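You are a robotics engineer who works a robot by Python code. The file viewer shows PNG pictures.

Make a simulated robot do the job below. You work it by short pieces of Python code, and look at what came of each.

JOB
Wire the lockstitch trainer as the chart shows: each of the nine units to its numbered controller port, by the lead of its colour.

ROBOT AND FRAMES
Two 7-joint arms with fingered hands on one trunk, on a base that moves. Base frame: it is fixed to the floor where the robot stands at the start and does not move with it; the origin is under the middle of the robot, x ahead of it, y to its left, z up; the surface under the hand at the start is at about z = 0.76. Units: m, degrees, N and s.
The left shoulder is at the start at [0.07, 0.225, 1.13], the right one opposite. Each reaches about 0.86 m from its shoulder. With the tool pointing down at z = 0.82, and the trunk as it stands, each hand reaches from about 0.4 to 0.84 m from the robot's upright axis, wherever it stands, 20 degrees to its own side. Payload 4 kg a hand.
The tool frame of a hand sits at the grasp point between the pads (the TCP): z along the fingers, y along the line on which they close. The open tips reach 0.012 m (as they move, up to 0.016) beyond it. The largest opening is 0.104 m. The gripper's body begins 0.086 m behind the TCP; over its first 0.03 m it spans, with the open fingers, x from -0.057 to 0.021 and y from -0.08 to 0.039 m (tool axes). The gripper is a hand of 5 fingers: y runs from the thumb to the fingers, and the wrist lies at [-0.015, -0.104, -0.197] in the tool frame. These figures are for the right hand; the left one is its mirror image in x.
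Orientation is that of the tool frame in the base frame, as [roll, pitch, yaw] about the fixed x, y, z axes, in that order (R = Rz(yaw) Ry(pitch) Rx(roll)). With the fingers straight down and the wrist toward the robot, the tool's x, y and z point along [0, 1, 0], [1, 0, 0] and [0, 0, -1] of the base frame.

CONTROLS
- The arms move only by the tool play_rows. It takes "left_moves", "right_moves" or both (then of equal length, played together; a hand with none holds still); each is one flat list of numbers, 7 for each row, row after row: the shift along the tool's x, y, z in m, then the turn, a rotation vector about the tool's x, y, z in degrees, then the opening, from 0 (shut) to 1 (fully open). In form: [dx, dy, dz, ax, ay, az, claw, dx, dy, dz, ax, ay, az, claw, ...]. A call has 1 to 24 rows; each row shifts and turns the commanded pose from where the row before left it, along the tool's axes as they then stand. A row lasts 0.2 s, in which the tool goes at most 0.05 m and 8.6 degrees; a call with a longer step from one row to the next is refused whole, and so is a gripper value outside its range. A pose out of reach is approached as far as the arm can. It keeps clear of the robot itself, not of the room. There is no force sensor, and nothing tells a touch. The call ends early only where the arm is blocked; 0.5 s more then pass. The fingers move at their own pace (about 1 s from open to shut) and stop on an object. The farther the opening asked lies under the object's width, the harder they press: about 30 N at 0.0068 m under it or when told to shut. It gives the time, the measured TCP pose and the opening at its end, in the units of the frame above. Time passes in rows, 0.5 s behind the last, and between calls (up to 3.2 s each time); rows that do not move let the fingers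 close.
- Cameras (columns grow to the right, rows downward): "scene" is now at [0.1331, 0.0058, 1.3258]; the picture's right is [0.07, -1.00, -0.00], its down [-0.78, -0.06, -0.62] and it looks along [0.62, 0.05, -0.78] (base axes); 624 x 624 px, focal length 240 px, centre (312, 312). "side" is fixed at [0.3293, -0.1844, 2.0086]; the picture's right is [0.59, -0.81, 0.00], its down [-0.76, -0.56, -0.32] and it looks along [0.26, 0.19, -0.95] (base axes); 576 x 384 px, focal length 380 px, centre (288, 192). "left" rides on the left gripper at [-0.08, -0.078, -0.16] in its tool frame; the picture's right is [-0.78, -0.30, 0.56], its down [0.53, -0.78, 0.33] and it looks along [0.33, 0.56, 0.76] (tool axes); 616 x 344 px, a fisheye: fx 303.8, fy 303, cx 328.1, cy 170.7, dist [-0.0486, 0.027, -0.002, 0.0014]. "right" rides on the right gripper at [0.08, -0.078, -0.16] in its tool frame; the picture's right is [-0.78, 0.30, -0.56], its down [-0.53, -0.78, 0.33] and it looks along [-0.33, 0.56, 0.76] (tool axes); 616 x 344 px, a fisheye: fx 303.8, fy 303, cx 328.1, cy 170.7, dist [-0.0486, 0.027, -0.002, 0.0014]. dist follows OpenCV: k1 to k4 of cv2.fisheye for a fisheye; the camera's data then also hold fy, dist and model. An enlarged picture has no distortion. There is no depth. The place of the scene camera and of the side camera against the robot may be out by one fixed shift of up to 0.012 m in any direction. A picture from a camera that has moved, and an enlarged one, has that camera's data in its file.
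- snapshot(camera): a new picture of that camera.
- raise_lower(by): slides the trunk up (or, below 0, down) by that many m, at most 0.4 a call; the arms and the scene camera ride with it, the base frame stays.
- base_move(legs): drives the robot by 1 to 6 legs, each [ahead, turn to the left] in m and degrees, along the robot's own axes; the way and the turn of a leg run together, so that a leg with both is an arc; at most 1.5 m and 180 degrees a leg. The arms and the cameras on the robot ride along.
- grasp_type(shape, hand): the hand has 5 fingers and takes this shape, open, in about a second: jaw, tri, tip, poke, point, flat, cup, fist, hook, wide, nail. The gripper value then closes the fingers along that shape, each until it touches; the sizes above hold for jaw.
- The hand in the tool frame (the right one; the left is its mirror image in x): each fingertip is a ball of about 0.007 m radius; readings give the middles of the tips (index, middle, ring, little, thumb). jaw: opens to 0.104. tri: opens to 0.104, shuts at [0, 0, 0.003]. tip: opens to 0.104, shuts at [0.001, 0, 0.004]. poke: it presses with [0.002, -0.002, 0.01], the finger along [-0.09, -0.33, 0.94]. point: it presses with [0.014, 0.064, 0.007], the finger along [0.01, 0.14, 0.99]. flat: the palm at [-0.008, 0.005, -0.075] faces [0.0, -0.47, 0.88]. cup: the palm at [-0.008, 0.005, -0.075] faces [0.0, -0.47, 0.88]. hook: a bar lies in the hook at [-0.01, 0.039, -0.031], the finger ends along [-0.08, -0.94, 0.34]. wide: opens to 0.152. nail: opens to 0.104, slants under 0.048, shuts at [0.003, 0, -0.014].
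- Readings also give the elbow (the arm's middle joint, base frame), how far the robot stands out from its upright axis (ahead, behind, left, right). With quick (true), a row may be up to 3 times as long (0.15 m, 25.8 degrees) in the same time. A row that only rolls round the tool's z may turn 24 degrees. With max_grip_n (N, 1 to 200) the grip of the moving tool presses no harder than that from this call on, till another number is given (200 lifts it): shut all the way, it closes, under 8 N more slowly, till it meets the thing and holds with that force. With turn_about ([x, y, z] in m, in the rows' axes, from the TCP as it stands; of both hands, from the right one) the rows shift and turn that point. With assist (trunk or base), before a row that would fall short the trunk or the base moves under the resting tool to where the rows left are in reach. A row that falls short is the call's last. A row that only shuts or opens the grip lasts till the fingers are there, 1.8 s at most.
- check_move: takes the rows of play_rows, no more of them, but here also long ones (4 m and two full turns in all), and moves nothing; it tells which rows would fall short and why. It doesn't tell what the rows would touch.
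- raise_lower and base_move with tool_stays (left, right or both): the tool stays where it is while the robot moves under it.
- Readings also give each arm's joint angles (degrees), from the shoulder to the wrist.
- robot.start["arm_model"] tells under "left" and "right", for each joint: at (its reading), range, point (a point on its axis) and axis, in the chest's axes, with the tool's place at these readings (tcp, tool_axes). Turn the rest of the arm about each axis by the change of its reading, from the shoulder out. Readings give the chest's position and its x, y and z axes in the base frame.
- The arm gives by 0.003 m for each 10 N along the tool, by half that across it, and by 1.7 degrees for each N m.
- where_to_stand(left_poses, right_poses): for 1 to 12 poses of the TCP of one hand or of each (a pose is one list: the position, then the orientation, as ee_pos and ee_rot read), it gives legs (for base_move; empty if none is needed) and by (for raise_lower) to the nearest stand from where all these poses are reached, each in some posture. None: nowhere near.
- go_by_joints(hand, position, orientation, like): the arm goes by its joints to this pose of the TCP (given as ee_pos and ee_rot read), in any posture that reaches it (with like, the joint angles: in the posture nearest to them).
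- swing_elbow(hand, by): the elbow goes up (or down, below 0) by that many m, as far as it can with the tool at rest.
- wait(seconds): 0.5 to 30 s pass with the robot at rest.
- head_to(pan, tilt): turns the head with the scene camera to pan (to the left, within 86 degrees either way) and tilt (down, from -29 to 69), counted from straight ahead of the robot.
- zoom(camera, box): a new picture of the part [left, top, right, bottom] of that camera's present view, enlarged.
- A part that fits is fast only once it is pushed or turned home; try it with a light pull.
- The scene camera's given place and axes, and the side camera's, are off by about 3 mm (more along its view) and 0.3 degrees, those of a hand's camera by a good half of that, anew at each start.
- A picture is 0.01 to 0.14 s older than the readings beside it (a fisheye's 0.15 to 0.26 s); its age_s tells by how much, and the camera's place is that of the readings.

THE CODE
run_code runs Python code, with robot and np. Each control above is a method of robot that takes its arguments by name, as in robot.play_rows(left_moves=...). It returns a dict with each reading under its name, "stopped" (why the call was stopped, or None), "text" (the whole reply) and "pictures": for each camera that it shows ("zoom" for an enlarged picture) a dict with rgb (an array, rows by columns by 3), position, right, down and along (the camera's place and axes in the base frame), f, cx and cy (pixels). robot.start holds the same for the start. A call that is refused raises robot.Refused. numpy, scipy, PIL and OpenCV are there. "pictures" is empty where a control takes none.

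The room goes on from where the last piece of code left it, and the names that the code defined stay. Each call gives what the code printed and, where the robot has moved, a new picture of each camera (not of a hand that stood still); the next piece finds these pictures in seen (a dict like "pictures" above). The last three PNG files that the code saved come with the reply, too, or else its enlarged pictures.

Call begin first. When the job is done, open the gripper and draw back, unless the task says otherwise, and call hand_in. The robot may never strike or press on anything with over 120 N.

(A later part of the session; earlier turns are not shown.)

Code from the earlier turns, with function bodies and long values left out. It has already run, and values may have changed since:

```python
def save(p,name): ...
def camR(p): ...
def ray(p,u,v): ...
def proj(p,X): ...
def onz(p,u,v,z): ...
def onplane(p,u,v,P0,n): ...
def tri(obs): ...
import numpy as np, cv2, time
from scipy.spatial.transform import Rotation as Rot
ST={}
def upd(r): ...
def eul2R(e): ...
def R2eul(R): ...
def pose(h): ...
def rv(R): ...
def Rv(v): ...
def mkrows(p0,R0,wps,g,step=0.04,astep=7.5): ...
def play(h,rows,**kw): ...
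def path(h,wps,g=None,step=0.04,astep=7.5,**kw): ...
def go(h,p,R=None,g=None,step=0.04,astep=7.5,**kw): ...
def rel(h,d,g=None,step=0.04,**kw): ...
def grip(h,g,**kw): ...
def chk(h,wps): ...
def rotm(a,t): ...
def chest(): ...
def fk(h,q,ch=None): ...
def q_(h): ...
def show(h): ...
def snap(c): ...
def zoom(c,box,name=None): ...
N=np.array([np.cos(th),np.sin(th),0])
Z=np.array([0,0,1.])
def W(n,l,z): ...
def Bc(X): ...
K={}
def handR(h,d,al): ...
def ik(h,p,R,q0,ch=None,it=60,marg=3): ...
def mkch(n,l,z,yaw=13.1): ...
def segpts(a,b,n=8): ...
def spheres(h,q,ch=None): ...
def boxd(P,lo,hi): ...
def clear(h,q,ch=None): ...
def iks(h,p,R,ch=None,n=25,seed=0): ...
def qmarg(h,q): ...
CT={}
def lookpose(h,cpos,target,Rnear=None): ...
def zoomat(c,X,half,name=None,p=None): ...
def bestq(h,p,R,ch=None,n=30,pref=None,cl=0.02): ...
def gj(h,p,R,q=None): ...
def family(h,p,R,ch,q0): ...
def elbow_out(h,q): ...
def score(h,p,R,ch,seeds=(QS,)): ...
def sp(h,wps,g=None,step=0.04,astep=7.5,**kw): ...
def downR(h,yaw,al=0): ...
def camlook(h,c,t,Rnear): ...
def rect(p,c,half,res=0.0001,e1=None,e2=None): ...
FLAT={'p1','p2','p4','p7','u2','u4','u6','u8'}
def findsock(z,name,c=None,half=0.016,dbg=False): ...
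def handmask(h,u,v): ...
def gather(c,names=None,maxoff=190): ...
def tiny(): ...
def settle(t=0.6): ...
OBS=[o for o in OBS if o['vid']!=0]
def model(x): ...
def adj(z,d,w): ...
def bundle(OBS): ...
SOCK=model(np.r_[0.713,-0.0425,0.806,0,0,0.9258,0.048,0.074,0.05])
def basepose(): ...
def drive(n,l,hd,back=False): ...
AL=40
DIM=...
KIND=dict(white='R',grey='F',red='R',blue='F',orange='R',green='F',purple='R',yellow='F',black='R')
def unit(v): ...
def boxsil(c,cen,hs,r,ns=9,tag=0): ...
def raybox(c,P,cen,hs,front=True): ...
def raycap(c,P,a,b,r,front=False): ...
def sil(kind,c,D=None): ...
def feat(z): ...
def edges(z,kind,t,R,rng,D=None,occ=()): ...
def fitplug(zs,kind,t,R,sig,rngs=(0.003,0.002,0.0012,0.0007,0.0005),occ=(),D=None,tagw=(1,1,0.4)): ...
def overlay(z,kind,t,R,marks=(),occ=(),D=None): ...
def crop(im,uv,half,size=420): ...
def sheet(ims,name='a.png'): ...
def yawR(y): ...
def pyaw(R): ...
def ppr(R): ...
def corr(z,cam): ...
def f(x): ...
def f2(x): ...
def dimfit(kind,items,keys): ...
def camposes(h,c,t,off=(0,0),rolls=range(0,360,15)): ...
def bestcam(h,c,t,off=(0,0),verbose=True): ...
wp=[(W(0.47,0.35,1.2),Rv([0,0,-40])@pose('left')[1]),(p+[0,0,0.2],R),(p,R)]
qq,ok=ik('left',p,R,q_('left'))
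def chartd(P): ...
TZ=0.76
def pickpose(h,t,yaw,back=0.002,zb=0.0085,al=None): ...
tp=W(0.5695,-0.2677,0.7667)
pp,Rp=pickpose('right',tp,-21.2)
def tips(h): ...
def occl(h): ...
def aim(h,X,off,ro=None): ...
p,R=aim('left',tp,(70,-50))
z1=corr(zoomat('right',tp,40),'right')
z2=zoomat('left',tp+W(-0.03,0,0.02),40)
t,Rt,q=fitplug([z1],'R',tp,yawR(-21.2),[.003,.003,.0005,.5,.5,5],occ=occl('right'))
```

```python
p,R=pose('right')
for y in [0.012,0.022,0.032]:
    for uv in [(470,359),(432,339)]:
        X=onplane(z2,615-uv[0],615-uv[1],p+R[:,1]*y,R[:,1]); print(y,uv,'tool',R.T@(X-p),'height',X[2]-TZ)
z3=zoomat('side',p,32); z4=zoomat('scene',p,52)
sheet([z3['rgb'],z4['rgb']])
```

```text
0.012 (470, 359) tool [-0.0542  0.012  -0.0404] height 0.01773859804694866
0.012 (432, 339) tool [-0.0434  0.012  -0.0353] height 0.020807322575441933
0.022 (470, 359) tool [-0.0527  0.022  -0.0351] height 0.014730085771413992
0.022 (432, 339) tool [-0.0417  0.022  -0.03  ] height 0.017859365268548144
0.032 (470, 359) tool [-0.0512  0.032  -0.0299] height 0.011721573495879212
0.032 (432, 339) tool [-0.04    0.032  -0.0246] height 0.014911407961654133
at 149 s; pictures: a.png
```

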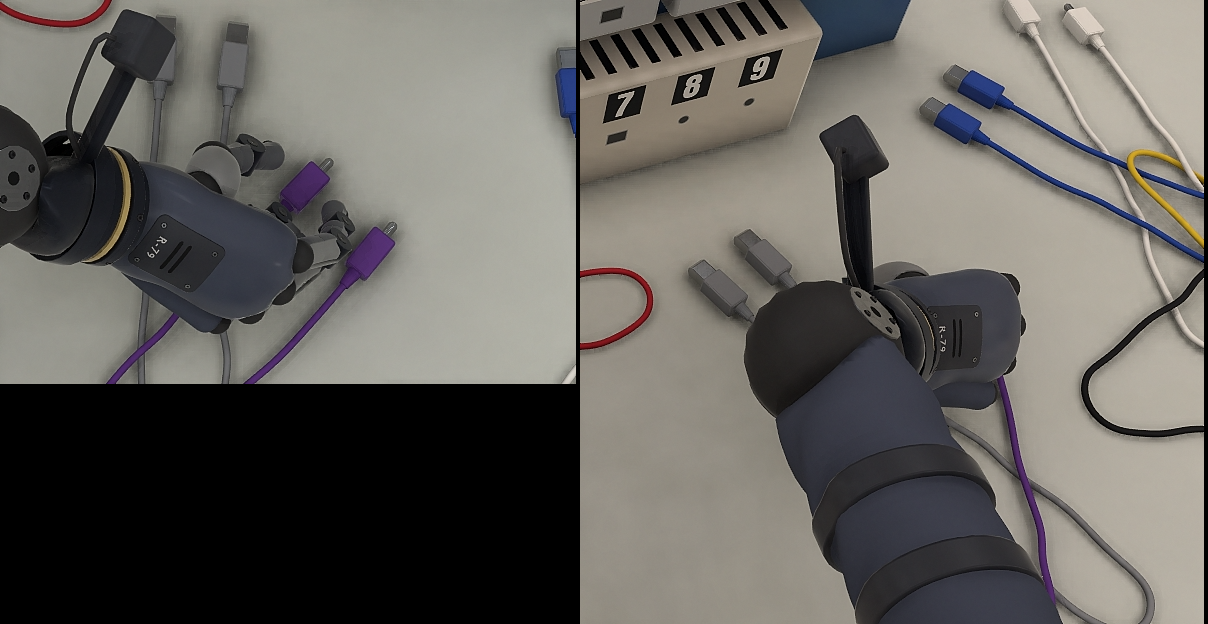

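```python
AL=37
SAM={'left':[],'right':[]}
seenv=set()
for o in OBS:
    if o['vid'] not in seenv:
        seenv.add(o['vid']); p,R=o['tool']; SAM['right'].append((R.T@(o['z']['position']-p),R.T@camR(o['z'])))
for h in SAM: SAM[h].append(CT[h]); 
for h in SAM:
    z=snap(h); p,R=pose(h); SAM[h].append((R.T@(z['position']-p),R.T@camR(z))); print(h,np.mean([s[0] for s in SAM[h]],0),np.std([s[0] for s in SAM[h]],0))
NOM={'right':(np.array([0.0805,-0.0783,-0.160]),Rot.from_matrix([s[1] for s in SAM['right']]).mean().as_matrix())}
NOM['left']=(np.array([-0.0802,-0.078,-0.160]),np.diag([-1,1,1.])@NOM['right'][1]@np.diag([-1,1,1.]))
print(rv(NOM['left'][1].T@CT['left'][1]))
def fix(z,cam):
    z=dict(z)
    if cam in NOM:
        p,R=pose(cam); z['position']=p+R@NOM[cam][0]; z['right'],z['down'],z['along']=(R@NOM[cam][1]).T
    return corr(z,cam)
def Zm(cam,X,half=40): 
    p=dict(LAST[cam]) if cam in LAST and cam in NOM else snap(cam)
    return fix(zoomat(cam,X,half,p=fix(p,cam)),cam)
LAST={h:snap(h) for h in('left','right')}
z1=Zm('right',tp); t,Rt,q=fitplug([z1],'R',tp,yawR(-21.2),[.003,.003,.0005,.5,.5,5],occ=occl('right')); print(Bc(t),ppr(Rt),q)
pp,Rp=pickpose('right',t,pyaw(Rt),zb=0.008)
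sp('right',[(pp+[0,0,0.004],Rp),(pp,Rp)],step=0.008); settle(); print(Bc(pose('right')[0]-pp))
grip('right',0.0,max_grip_n=25); settle(); show('right'); print(ST['right_fingertips'])
z1=Zm('right',t); 
rel('right',[0,0,0.02],step=0.008); settle(); show('right'); print(ST['right_fingertips'])
z2=Zm('right',t+[0,0,0.02]); z3=Zm('left',t+[0,0,0.02])
sheet([z1['rgb'],z2['rgb'],z3['rgb'][::-1,::-1]])
```

```text
left [-0.0805 -0.076  -0.1596] [0.0002 0.0004 0.0019]
right [ 0.0802 -0.0784 -0.1607] [0.0006 0.0008 0.0005]
[ 0.0556 -0.0267  0.0123]
[ 0.5689 -0.2665  0.7667] [-21.7  -0.1  -0.1] [(50, 61)]
[0.002  0.0003 0.0016]
right pos [0.6104, -0.1293, 0.7713] rot [-180.0, -37.1, -8.2] w 0.0079 q [-1.1, 11.5, 16.0, 74.6, -39.8, -58.9, 132.6] elb [0.2001, -0.0067, 1.0122] chest [0.022, 0.2434, 1.3332]
[[0.0029, 0.0092, 0.0044], [-0.0088, -0.0026, -0.0504], [-0.0248, -0.0071, -0.0584], [-0.0361, -0.0076, -0.0647], [0.0014, -0.0131, 0.0025]]
right pos [0.6097, -0.1316, 0.789] rot [-180.0, -37.1, -8.3] w 0.0081 q [-2.5, 12.2, 15.7, 79.2, -37.6, -62.0, 130.3] elb [0.1931, -0.015, 1.0122] chest [0.0215, 0.2439, 1.3328]
[[0.0003, 0.0095, 0.004], [-0.0097, -0.0032, -0.0599], [-0.0247, -0.0044, -0.066], [-0.0369, -0.0057, -0.0701], [0.0014, -0.0131, 0.0025]]
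at 153 s; pictures: scene, right, side, a.png
```

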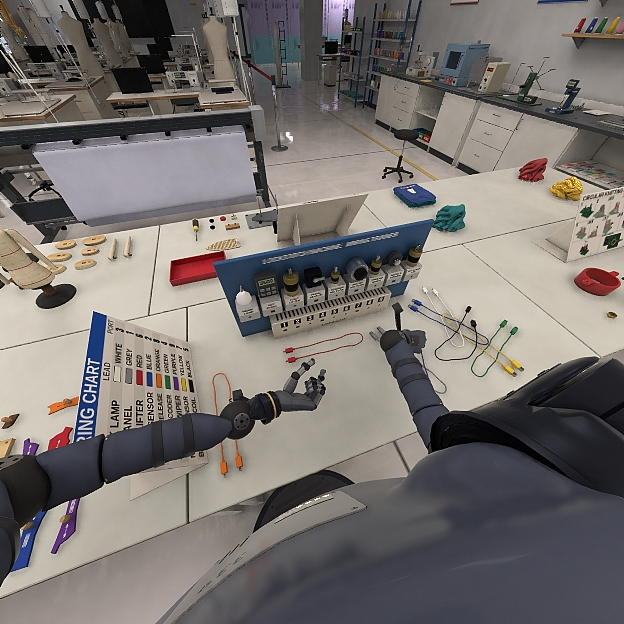

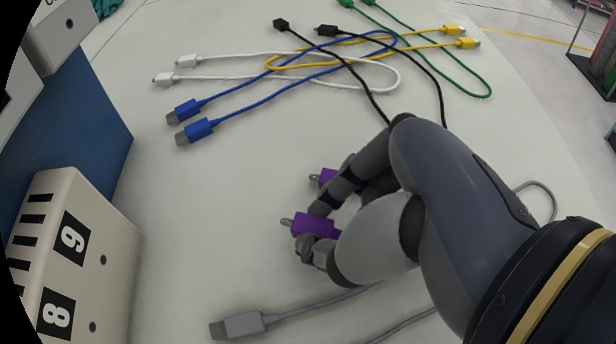

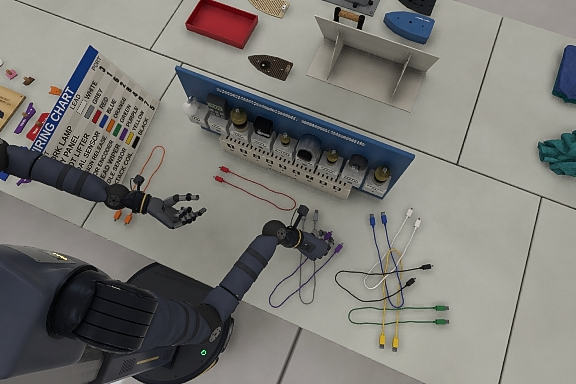

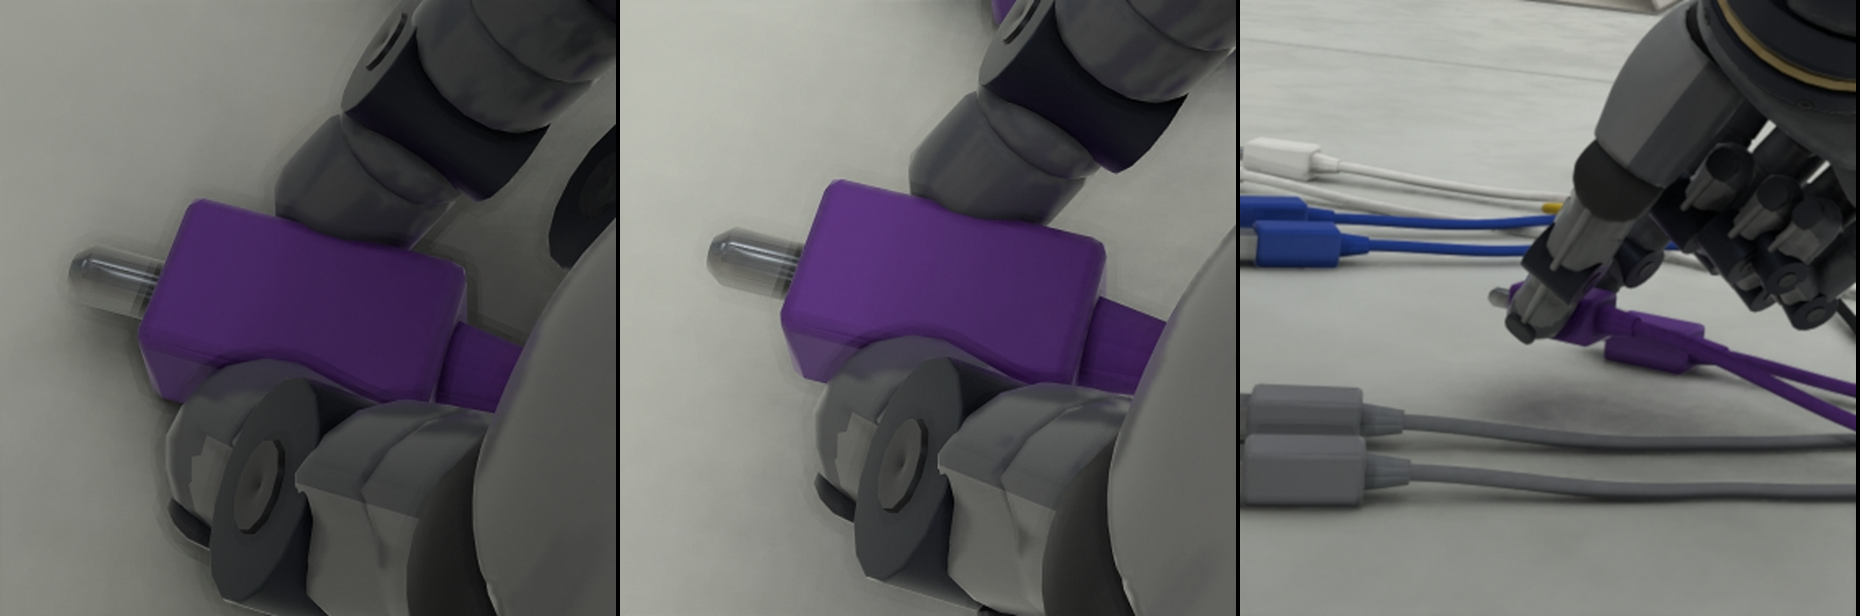

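```python
lib5=r'''
OTH={'left':'right','right':'left'}
HELD={}
def plugw(h):
    p,R=pose(h); H=HELD[h]; return p+R@H['t'],R@H['R']
def setheld(h,t,Rt,col=None):
    p,R=pose(h); HELD[h]=dict(t=R.T@(t-p),R=R.T@Rt,col=col or HELD[h]['col'])
def tipoff(kind): return DIM[kind]['L']/2+DIM[kind]['pl']
def toolfor(h,tip,Rpl):
    H=HELD[h]; k=KIND[H['col']]; t=tip-Rpl[:,0]*tipoff(k); R=Rpl@H['R'].T; return t-R@H['t'],R
RB=yawR(0.05); NB=RB[:,0]
def findsock2(z,name,c=None,half=(0.014,0.011)):
    c=SOCK[name] if c is None else c; res=0.0001
    im,X=rect(z,c,half,res); g=cv2.GaussianBlur(im.astype(np.float32).mean(2),(0,0),1.5)
    if name in FLAT: hw,hh=66,45
    else: hw=hh=30
    m=20; T=np.zeros((2*(hh+m)+1,2*(hw+m)+1),np.float32)
    if name in FLAT: T[m:-m,m:-m]=1
    else: cv2.circle(T,(hw+m,hh+m),hw,1,-1)
    T=-cv2.GaussianBlur(T,(0,0),3); r=cv2.matchTemplate(g,T,cv2.TM_CCOEFF_NORMED); _,mx,_,loc=cv2.minMaxLoc(r)
    u,v=loc[0]+hw+m,loc[1]+hh+m
    return X[v,u],mx
def lock(z,name):
    X,q=findsock2(z,name); z=dict(z); d=SOCK[name]-X; a=unit(SOCK[name]-z['position']); d=d-a*(a@d); z['position']=z['position']+d; return z,d,q
def measure(h,name,show_=True,lockit=True,cams=None,sig=(.0015,.0015,.0015,3,3,3),pre=()):
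    k=KIND[HELD[h]['col']]; t,Rt=plugw(h); s=SOCK[name]; mid=0.5*(t+s); zs=[]; info=[]; d0=np.zeros(3)
    for c in (cams or [h,OTH[h]]):
        z=Zm(c,mid,40 if c in NOM else 52 if c=='scene' else 32)
        if lockit:
            z2,d,q=lock(z,name); info.append((round(q,2),np.round(Bc(d)*1000,1)))
            if q>0.75:
                z=z2
                if c==h: d0=d
            else: print('NOLOCK',c,q)
        zs.append(z)
    oc=[(a+d0,b+d0,r) for a,b,r in occl(h)]
    t,Rt,q=fitplug(zs,k,t+d0,Rt,sig,occ=oc); setheld(h,t-d0,Rt)
    e=(t+Rt[:,0]*tipoff(k)-s)@RB
    print(name,'tip(n,l,z)mm',np.round(e*1000,2),'yaw,pitch,roll',ppr(Rt),'inl',q,'lock',[i[0] for i in info])
    HELD[h]['e']=e; HELD[h]['d0']=d0; HELD[h]['q']=q
    ims=[]
    for z in zs:
        im=overlay(z,k,t,Rt,marks=[s],occ=oc); ppm=z['f']/(camR(z)[:,2]@(mid-z['position'])); c2=t+Rt[:,0]*0.012
        ims.append(upright(im,z,c2,0.03*ppm))
    HELD[h]['ims']=ims; HELD[h]['zs']=zs
    if show_: sheet(list(pre)+ims)
    return e,Rt
def upright(im,z,X,half,size=440):
    u,v=proj(z,X); a=unit(X-z['position']); up=Z if abs(a[2])<0.75 else N
    w=proj(z,X+up*0.001)-[u,v]; ang=np.degrees(np.arctan2(w[0],-w[1]))
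    M=cv2.getRotationMatrix2D((float(u),float(v)),float(ang),float(size/(2*half))); M[:,2]+=[size/2-u,size/2-v]
    return cv2.warpAffine(im,M,(size,size),flags=cv2.INTER_CUBIC)
def correct(h,name,stand,rot=True,step=0.01):
    """move so that the tip stands `stand` before the socket, from the last measure"""
    H=HELD[h]; k=KIND[H['col']]; t,Rt=plugw(h); tip=t+Rt[:,0]*tipoff(k)+RB@(np.array([-stand,0,0])-H['e'])
    Rg=Rt
    if rot:
        Rg=RB.copy()
        if k=='R' or abs(ppr(Rt)[2])>60:
            ro=ppr(Rt)[2]; Rg=RB@Rv([ro if k=='R' else 180,0,0])
    p,R=toolfor(h,tip,Rg); go(h,p,R,step=step,astep=3); settle()
'''
open('lib5.py','w').write(lib5); exec(lib5)
t1,R1,q=fitplug([z2,z3],'R',t+[0,0,0.019],Rt,[.002,.002,.002,3,3,3],occ=occl('right')); print(Bc(t1),ppr(R1),q)
setheld('right',t1,R1,'purple'); print(HELD['right']['t'])
p,R=toolfor('right',SOCK['p9']-0.015*NB,RB); p0,R0=pose('right')
sp('right',[(p0+[0,0,0.035],R0),(p-0.03*NB,R),(p,R)],step=0.02,astep=5)
p,R=aim('left',SOCK['p9'],(40,-20)); sp('left',[(p,R)]); settle(); show('right')
e,Rt=measure('right','p9')
```

```text
[ 0.5685 -0.2669  0.7825] [-19.6  -0.    0.2] [(42, 44), (18, 51)]
[-0.0004 -0.0011  0.0078]
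right pos [0.7077, -0.0748, 0.8133] rot [179.9, -37.1, 11.4] w 0.0084 q [7.7, 18.4, 7.9, 70.8, -28.2, -51.7, 117.1] elb [0.2558, -0.0279, 1.0245] chest [0.0216, 0.2439, 1.3331]
p9 tip(n,l,z)mm [-14.29   1.81   4.09] yaw,pitch,roll [-2.7  0.2  1. ] inl [(32, 43), (35, 52)] lock [0.94, 0.95]
at 157 s; pictures: scene, right, left, side, a.png
```

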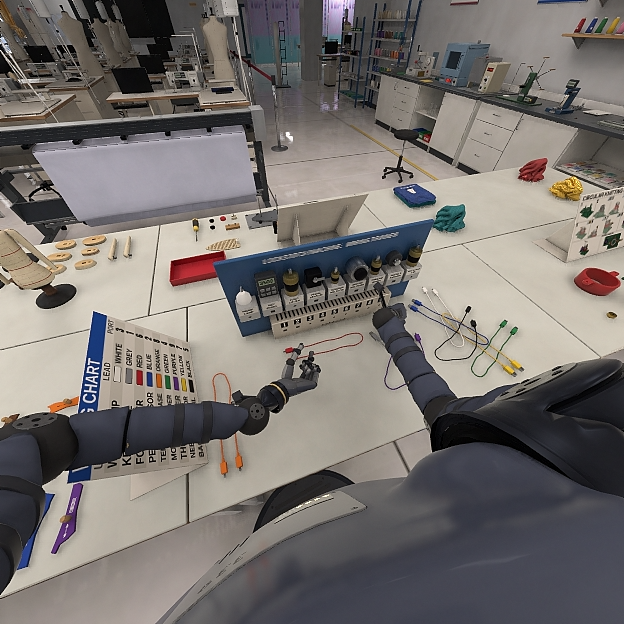

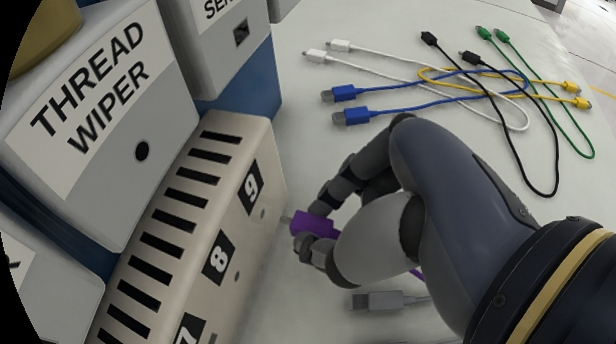

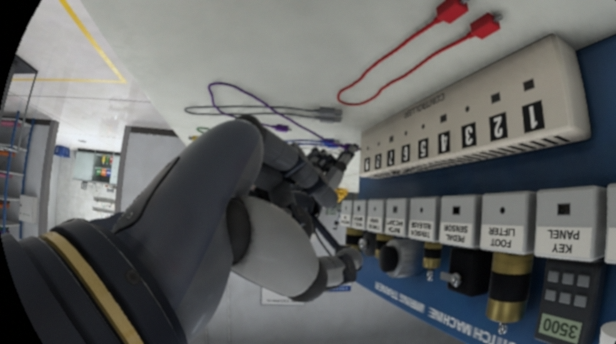

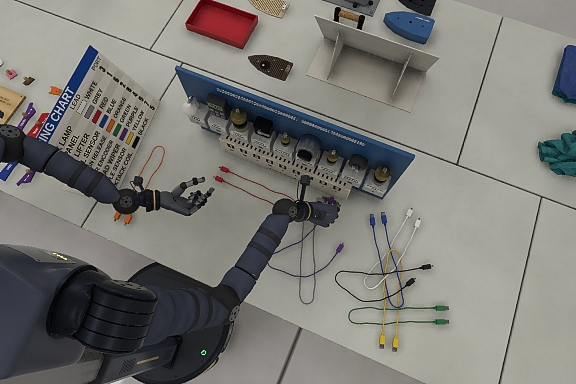

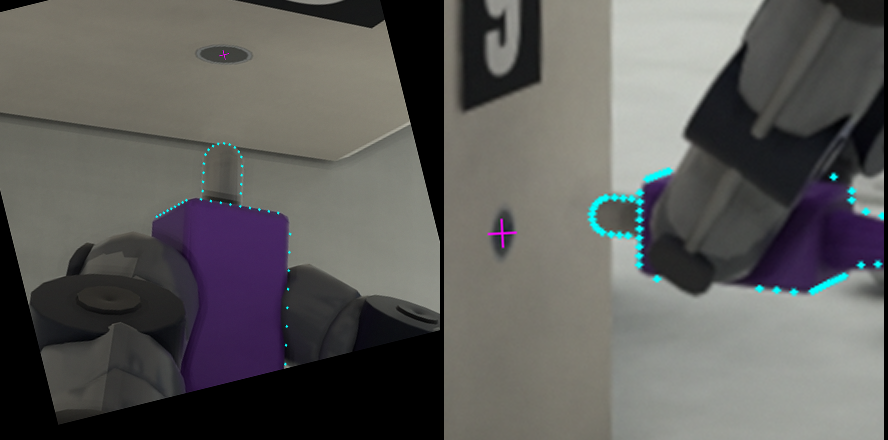

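```python
correct('right','p9',0.006)
e,Rt=measure('right','p9')
p,R=pose('right'); c=p+R@NOM['right'][0]; print('cam',Bc(c))
K['cl1']=Zm('side',c,32); K['cl2']=Zm('scene',c,52); sheet([K['cl1']['rgb'],K['cl2']['rgb']],'b.png')
```

```text
p9 tip(n,l,z)mm [-6.44  0.21 -0.16] yaw,pitch,roll [1.3 0.1 0.9] inl [(38, 45), (37, 55)] lock [0.94, 0.95]
cam [ 0.6473 -0.16    0.986 ]
at 158 s; pictures: scene, right, side, a.png, b.png
```

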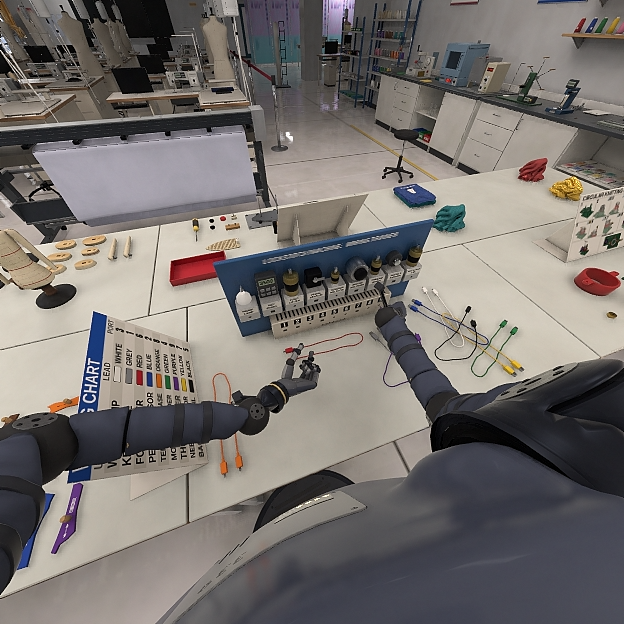

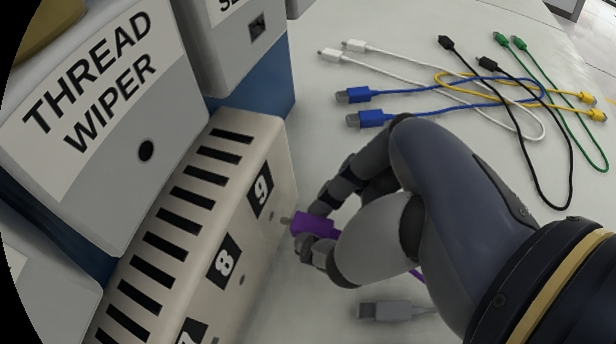

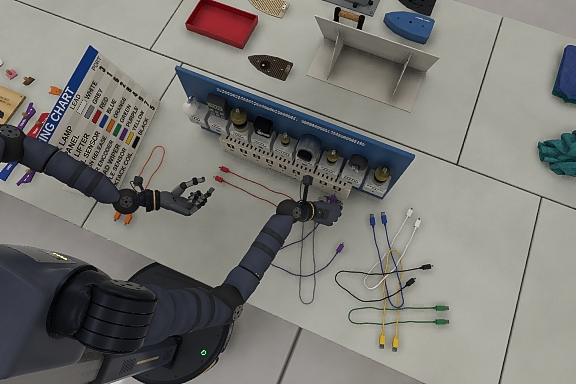

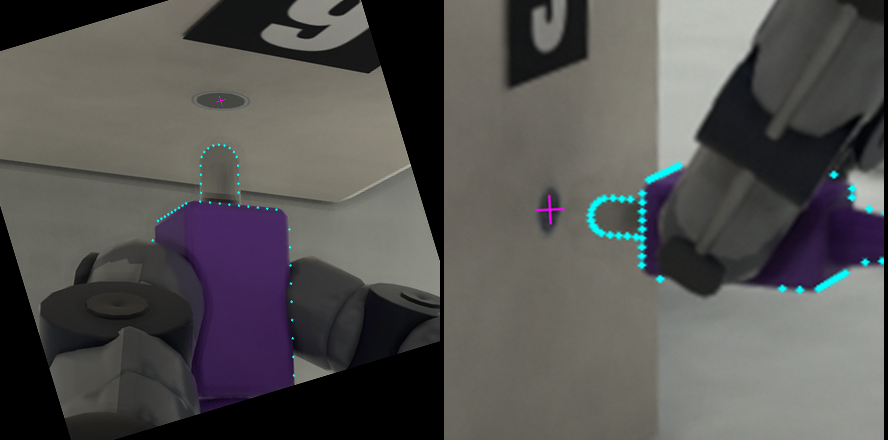

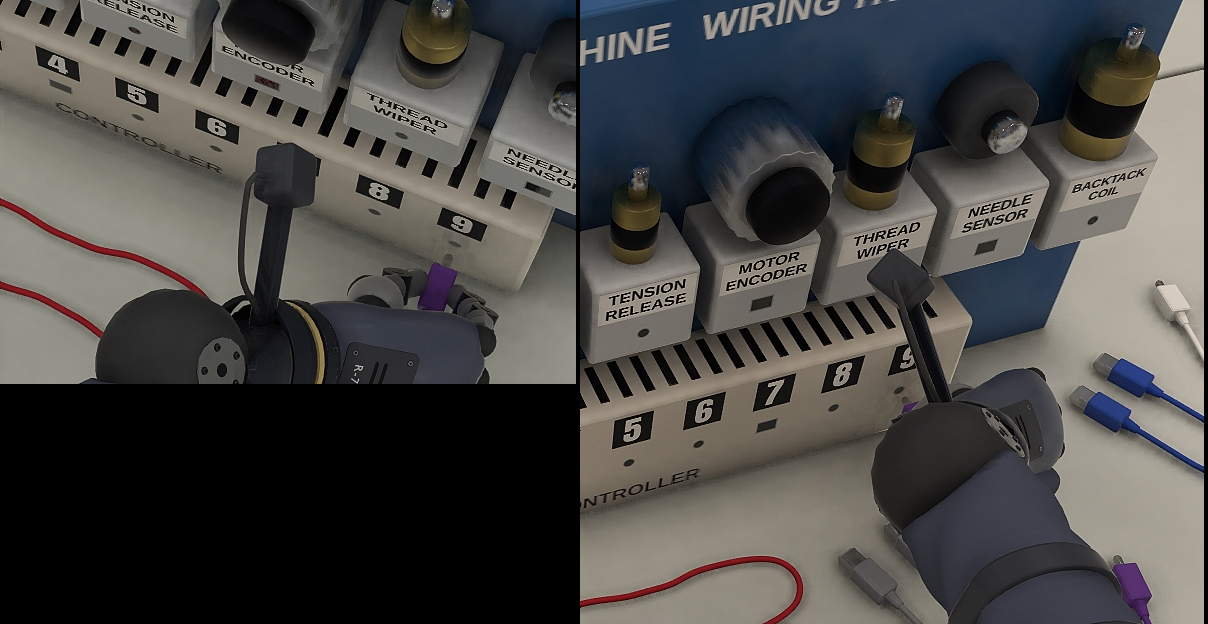

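```python
print('hub',Bc(tri([(K['cl1'],268,26),(K['cl2'],208,207)])[0]))
lib6=r'''
TPL={}
def patchc(name): return SOCK[name]+np.array([0,0,0.030 if name[0]=='p' else 0.026])
def lock(z,name,cam=None,inserted=False,zp=None):
    if not inserted:
        X,q=findsock2(z,name); d=SOCK[name]-X
    else:
        if (cam,name) not in TPL: return z,np.zeros(3),0
        T=TPL[(cam,name)]; im,X=rect(zp,patchc(name),(0.026,0.024),0.0001); g=im.astype(np.float32).mean(2)
        r=cv2.matchTemplate(g,T,cv2.TM_CCOEFF_NORMED); _,q,_,loc=cv2.minMaxLoc(r); d=patchc(name)-X[loc[1]+T.shape[0]//2,loc[0]+T.shape[1]//2]
    z=dict(z); a=unit(SOCK[name]-z['position']); d=d-a*(a@d); z['position']=z['position']+d; return z,d,q
def measure(h,name,show_=True,inserted=False,cams=None,sig=(.0015,.0015,.0015,3,3,3),pre=(),quiet=False):
    k=KIND[HELD[h]['col']]; t,Rt=plugw(h); s=SOCK[name]; mid=t+0.010*Rt[:,0]; zs=[]; info=[]; d0=np.zeros(3)
    if (s-mid)@NB>0.026: mid=s-0.026*NB
    for c in (cams or [h,OTH[h]]):
        hf=48 if c==h else 40 if c in NOM else 52 if c=='scene' else 32
        z=Zm(c,mid,hf); zp=Zm(c,patchc(name),hf+8) if c==h else z
        z2,d,q=lock(z,name,c,inserted,zp); info.append(round(q,2))
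        if q>0.75:
            z=z2
            if c==h: d0=d
            if not inserted:
                zp=dict(zp); zp['position']=z['position']; TPL[(c,name)]=rect(zp,patchc(name),(0.018,0.015),0.0001)[0].astype(np.float32).mean(2)
        else: print('NOLOCK',c,q)
        zs.append(z)
    oc=[(a+d0,b+d0,r) for a,b,r in occl(h)]
    t,Rt,q=fitplug(zs,k,t+d0,Rt,sig,occ=oc,tagw=(1,0 if inserted else 1,0.4)); setheld(h,t-d0,Rt)
    e=(t+Rt[:,0]*tipoff(k)-s)@RB
    if not quiet: print(name,'tip(n,l,z)mm',np.round(e*1000,2),'ypr',ppr(Rt),'inl',q,'lock',info,'inhand',np.round(HELD[h]['t']*1000,1))
    HELD[h].update(e=e,d0=d0,q=q,lockq=min(info)); ims=[]
    for z in zs:
        im=overlay(z,k,t,Rt,marks=[s],occ=oc); ppm=z['f']/(camR(z)[:,2]@(mid-z['position']))
        ims.append(upright(im,z,t+Rt[:,0]*0.009,0.026*ppm))
    HELD[h]['ims']=ims; HELD[h]['zs']=zs
    if show_: sheet(list(pre)+ims)
    return e,Rt
def overlay(z,kind,t,R,marks=(),occ=(),D=None):
    im=np.ascontiguousarray(z['rgb']).copy()
    if kind:
        P,_,_=sil(kind,R.T@(z['position']-t),D); X=t+P@R.T; k=np.ones(len(X),bool)
        for a,b,r in occ: k&=~raycap(z['position'],X,a,b,r,True)
        rad=int(np.clip(z['f']/np.linalg.norm(z['position']-t)/1000*2.2,8,22))
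        for u,v in proj(z,X[k]): cv2.circle(im,(int(u*16),int(v*16)),rad,(0,255,255),-1,cv2.LINE_AA,4)
    for X in marks:
        u,v=proj(z,X); cv2.circle(im,(int(u*16),int(v*16)),26,(255,0,255),-1,cv2.LINE_AA,4)
    return im
'''
open('lib6.py','w').write(lib6); exec(lib6)
e,Rt=measure('right','p9',show_=False)
rel('right',RB@np.array([0.012,-e[1],-e[2]]),step=0.002); settle(); show('right')
e,Rt=measure('right','p9',inserted=True)
```

```text
hub [ 0.7083 -0.122   1.0207]
p9 tip(n,l,z)mm [-6.46  0.13 -0.13] ypr [1.3 0.1 0.9] inl [(39, 45), (38, 55)] lock [0.95, 0.95] inhand [ 0.9 -2.3  5.1]
right pos [0.7278, -0.0749, 0.811] rot [179.8, -37.0, 14.4] w 0.0069 q [10.8, 19.8, 7.0, 65.6, -26.4, -47.7, 115.0] elb [0.2733, -0.0273, 1.0326] chest [0.0221, 0.2444, 1.3323]
p9 tip(n,l,z)mm [ 3.08 -0.54 -0.85] ypr [ 3.1 -2.5  0.8] inl [(26, 44), (31, 55)] lock [0.98, 1.0] inhand [-0.2 -1.7  5.5]
at 161 s; pictures: scene, right, side, a.png
```

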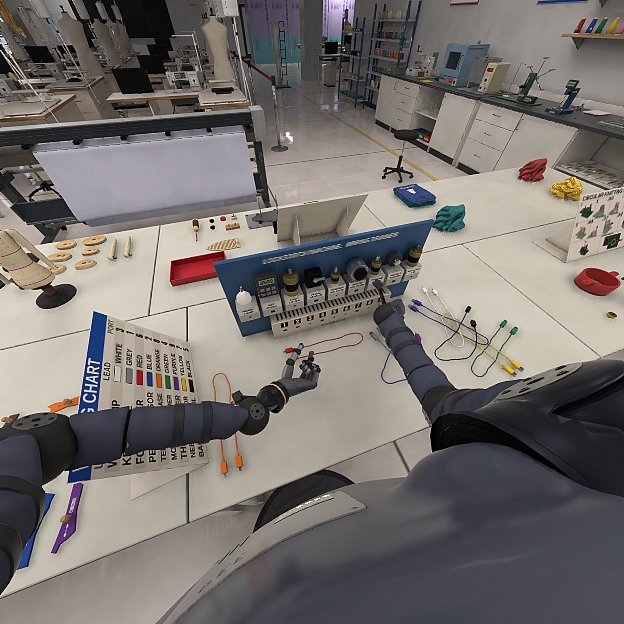

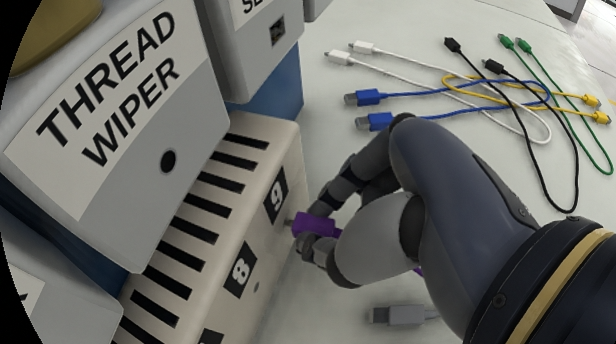

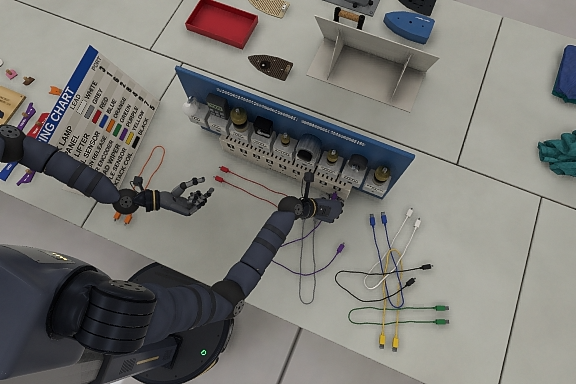

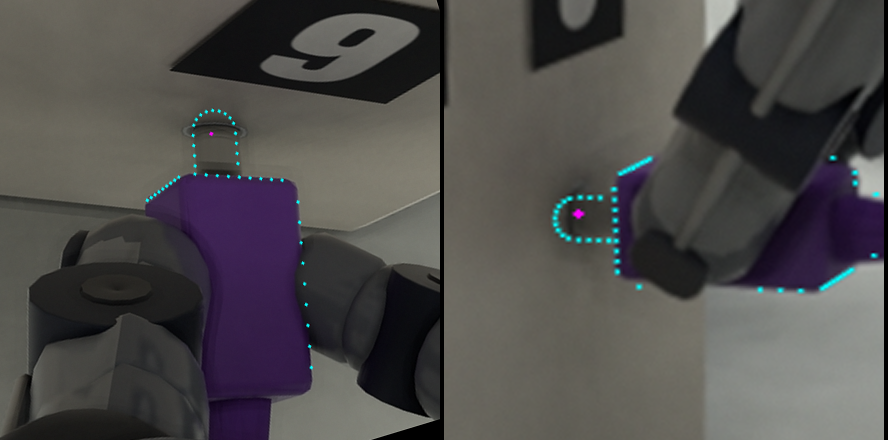

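```python
rel('right',RB@np.array([0.005,0.0003,0.0005]),step=0.001); settle(); show('right'); print(ST['right_fingertips'])
e,Rt=measure('right','p9',inserted=True)
```

```text
right pos [0.7288, -0.0745, 0.8102] rot [179.8, -36.8, 14.3] w 0.0068 q [11.5, 19.7, 6.9, 64.9, -26.6, -47.8, 114.8] elb [0.2769, -0.0257, 1.0339] chest [0.0204, 0.244, 1.3325]
[[0.0003, 0.0095, 0.004], [-0.0093, -0.0023, -0.0572], [-0.0256, -0.0042, -0.0652], [-0.0369, -0.0057, -0.0701], [0.0004, -0.0128, 0.0027]]
p9 tip(n,l,z)mm [ 4.47  0.08 -0.96] ypr [ 4.4 -3.6  0.7] inl [(22, 44), (28, 55)] lock [0.99, 1.0] inhand [-0.5 -1.8  4.4]
at 163 s; pictures: scene, side, a.png
```

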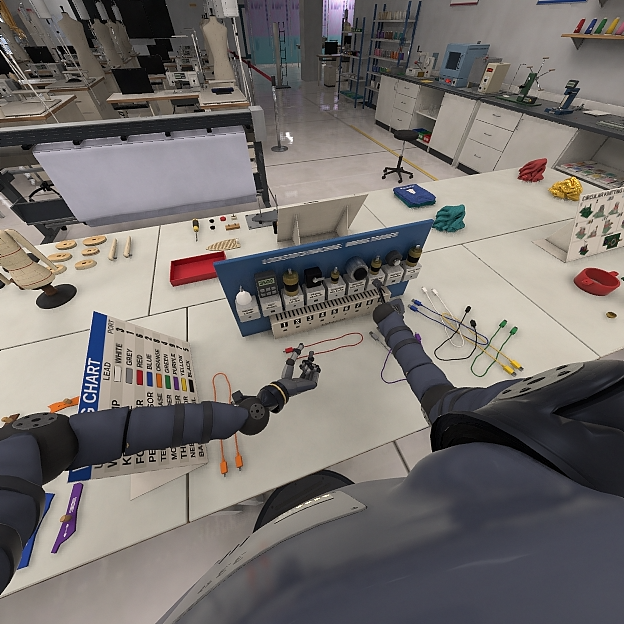

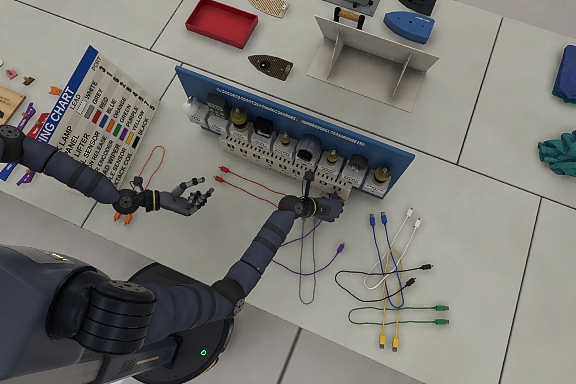

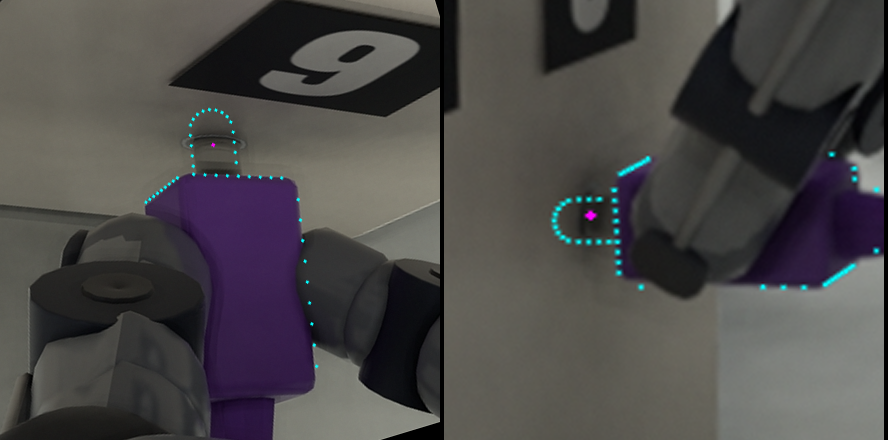

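```python
def straighten(h,name,gain=1.0,adv=0.0):
    t,Rt=plugw(h); k=KIND[HELD[h]['col']]; piv=t+Rt[:,0]*(tipoff(k)-max(HELD[h]['e'][0],0)/2)
    if k=='R':
        ax=np.cross(Rt[:,0],NB); w=np.degrees(ax)
    else: w=rv(RB@Rt.T) if abs(ppr(Rt)[2])<90 else rv(RB@Rv([180,0,0])@Rt.T)
    dR=Rv(w*gain); p,R=pose(h); go(h,piv+dR@(p-piv)+adv*NB,dR@R,step=0.001,astep=1.0); settle()
straighten('right','p9'); show('right')
e,Rt=measure('right','p9',inserted=True)
```

```text
right pos [0.7297, -0.0729, 0.8093] rot [180.0, -40.2, 9.9] w 0.0069 q [11.8, 17.2, 8.3, 63.9, -33.2, -47.5, 122.3] elb [0.2761, -0.0113, 1.0285] chest [0.0204, 0.244, 1.3325]
p9 tip(n,l,z)mm [ 5.41 -0.27 -0.89] ypr [-1.  -0.3  1.3] inl [(22, 44), (25, 51)] lock [0.97, 1.0] inhand [-0.1 -1.7  4.5]
at 165 s; pictures: scene, right, side, a.png
```

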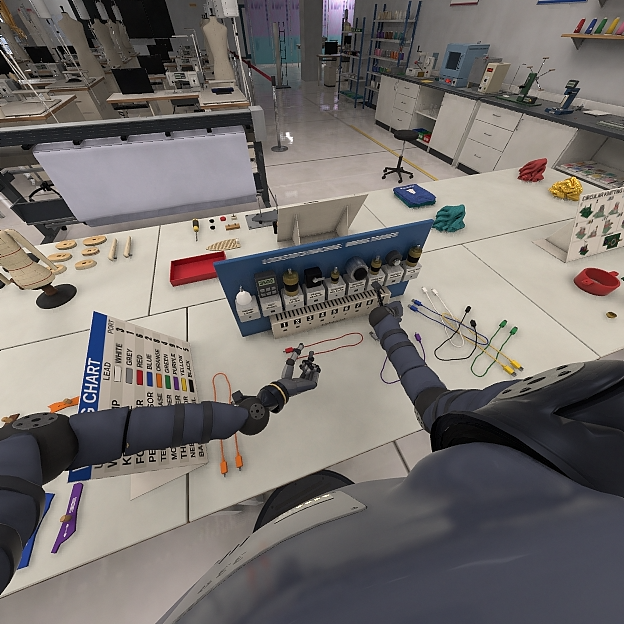

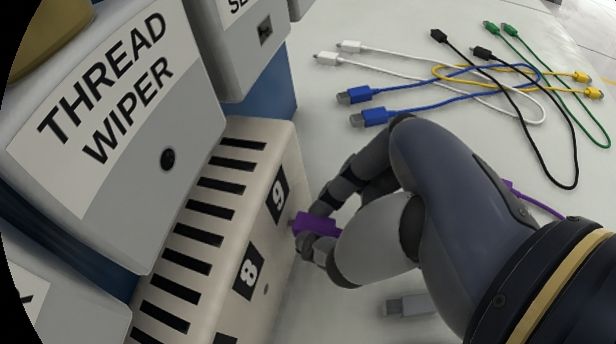

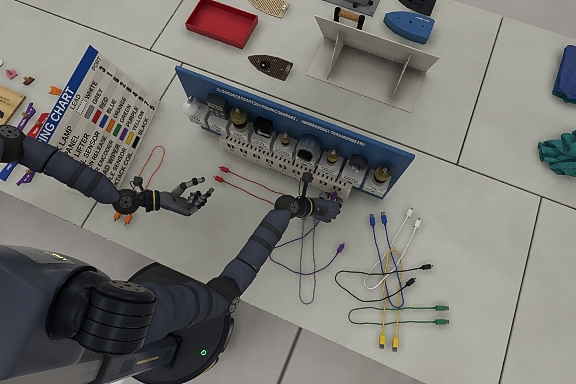

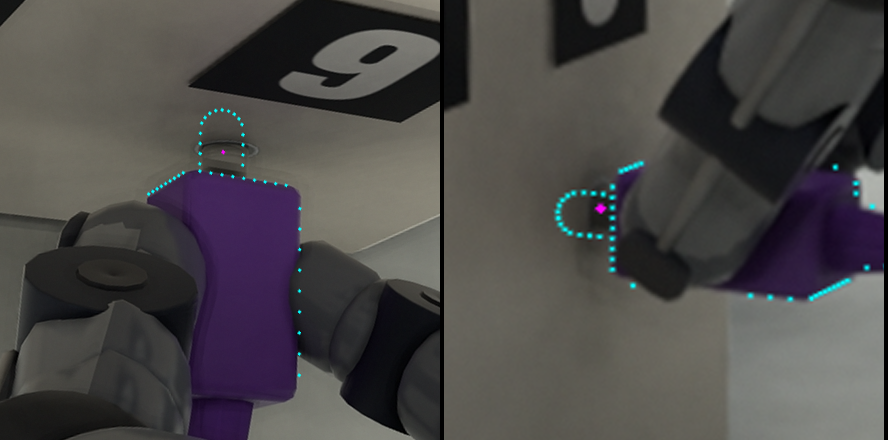

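```python
rel('right',RB@np.array([0.004,0.0002,0.0008]),step=0.001); settle(); show('right'); print(ST['right_fingertips'])
e,Rt=measure('right','p9',inserted=True)
```

```text
right pos [0.7305, -0.0715, 0.8095] rot [179.9, -40.0, 10.0] w 0.0069 q [12.3, 17.2, 8.3, 63.2, -33.3, -47.4, 122.2] elb [0.2789, -0.0098, 1.0299] chest [0.0188, 0.2448, 1.3312]
[[0.0003, 0.0095, 0.004], [-0.0093, -0.0023, -0.0572], [-0.0256, -0.0042, -0.0652], [-0.0369, -0.0057, -0.0701], [0.0008, -0.0127, 0.0021]]
p9 tip(n,l,z)mm [ 6.13 -0.35 -0.75] ypr [-0.6  0.2  1.4] inl [(24, 44), (23, 52)] lock [0.97, 1.0] inhand [-0.8 -1.5  4.9]
at 167 s; pictures: scene, side, a.png
```

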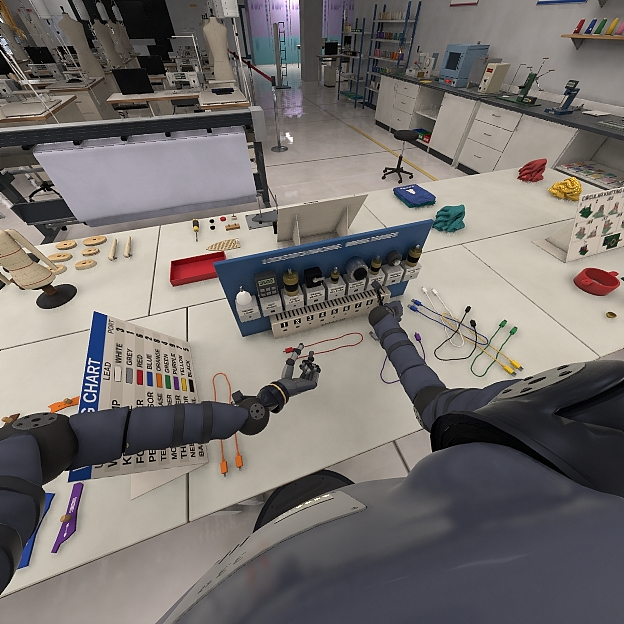

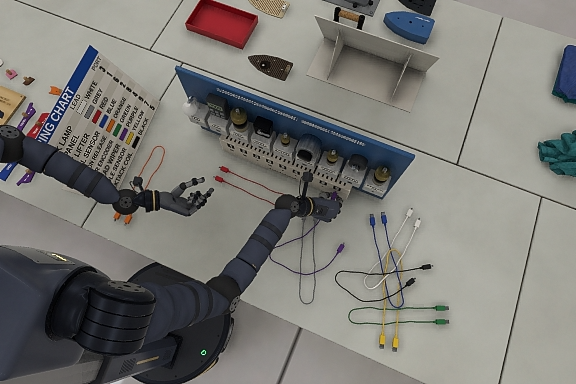

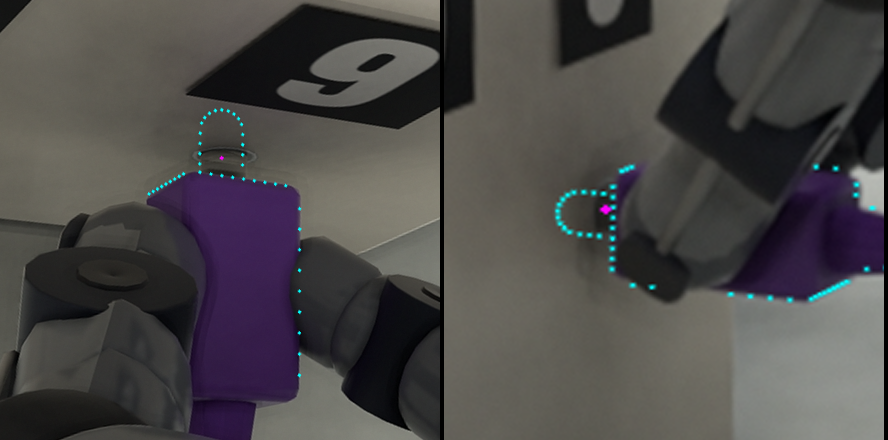

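```python
def wiggle(h,amp=0.001,bias=(0,0,0),n=2):
    p,R=pose(h); wp=[]; b=RB@np.array(bias,float); m=4*n
    for i in range(m):
        a=np.pi/2*i; wp.append((p+b*min(1,(i+1)/2)+RB@np.array([0,amp*np.cos(a),amp*np.sin(a)]),R))
    wp.append((p+b,R)); path(h,wp); settle()
rel('right',RB@np.array([0,0.0003,0.0015]),step=0.001); settle()
e,Rt=measure('right','p9',inserted=True); show('right')
wiggle('right',0.001)
e,Rt=measure('right','p9',inserted=True); show('right'); print(Bc(HELD['right']['d0'])*1000)
```

```text
p9 tip(n,l,z)mm [6.1  0.17 0.23] ypr [-0.5 -1.3  1. ] inl [(25, 44), (23, 51)] lock [0.99, 1.0] inhand [-0.7 -1.7  4.4]
right pos [0.7298, -0.0719, 0.8105] rot [179.9, -40.0, 10.0] w 0.0069 q [12.2, 17.2, 8.3, 63.7, -33.1, -47.7, 121.9] elb [0.2774, -0.0095, 1.0297] chest [0.0194, 0.2447, 1.3312]
p9 tip(n,l,z)mm [7.92 0.04 0.23] ypr [-1.8 -1.2  1.8] inl [(23, 40), (20, 44)] lock [0.98, 0.99] inhand [-0.  -1.9  4.2]
right pos [0.7316, -0.0721, 0.8103] rot [-180.0, -40.1, 9.9] w 0.0068 q [12.3, 17.1, 8.4, 63.4, -33.3, -47.5, 122.0] elb [0.2761, -0.0106, 1.0283] chest [0.0218, 0.2439, 1.3326]
[-0.4768  0.5622 -0.3996]
at 171 s; pictures: scene, side, a.png
```

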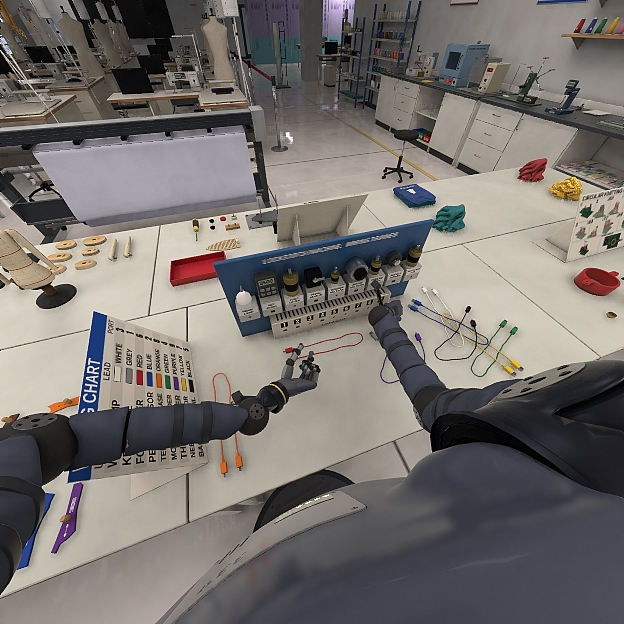

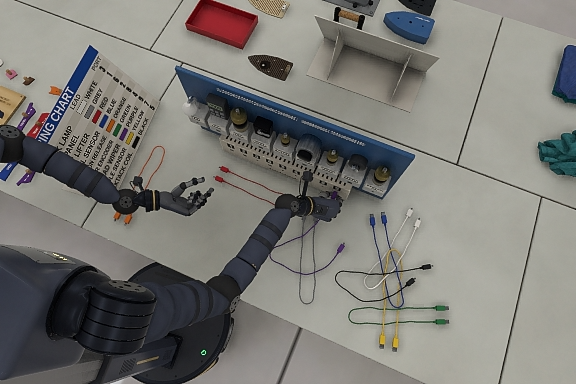

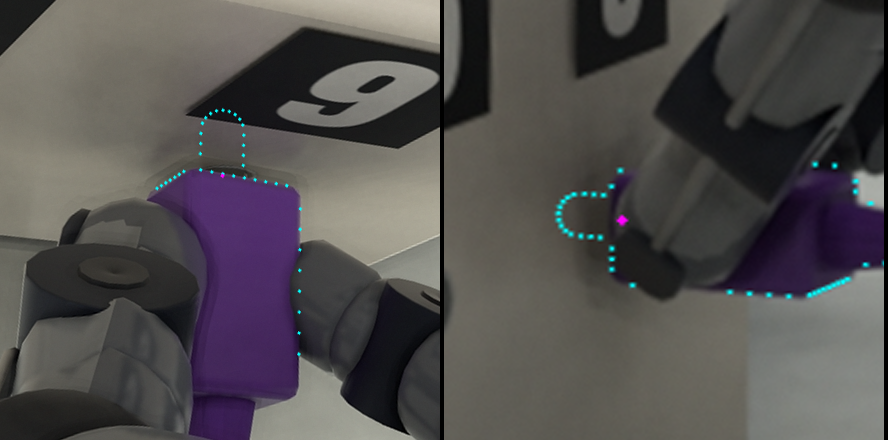

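```python
rel('right',RB@np.array([0.003,0,0]),step=0.001); settle()
e,Rt=measure('right','p9',inserted=True); show('right'); print(Bc(HELD['right']['d0'])*1000)
wiggle('right',0.0008)
e,Rt=measure('right','p9',inserted=True); show('right'); print(Bc(HELD['right']['d0'])*1000)
```

```text
p9 tip(n,l,z)mm [ 9.56 -0.44 -0.36] ypr [-1.7 -2.8  1.6] inl [(24, 43), (21, 52)] lock [0.97, 0.97] inhand [-0.3 -2.   3.8]
right pos [0.734, -0.0714, 0.81] rot [-180.0, -39.9, 9.9] w 0.0068 q [12.8, 17.1, 8.4, 62.9, -33.4, -47.5, 121.9] elb [0.277, -0.0094, 1.0282] chest [0.0215, 0.2439, 1.3326]
[-0.8793 -0.2055 -0.1733]
p9 tip(n,l,z)mm [10.11 -0.5  -0.82] ypr [-1.1 -2.7  1.3] inl [(23, 43), (24, 52)] lock [0.96, 0.97] inhand [-0.4 -1.9  3.7]
right pos [0.7347, -0.0711, 0.8094] rot [-180.0, -39.9, 9.9] w 0.0069 q [12.9, 17.0, 8.5, 62.8, -33.4, -47.4, 121.8] elb [0.2817, -0.0084, 1.0311] chest [0.0217, 0.2438, 1.3326]
[-0.9219 -0.6209  0.0021]
at 175 s; pictures: scene, side, a.png
```

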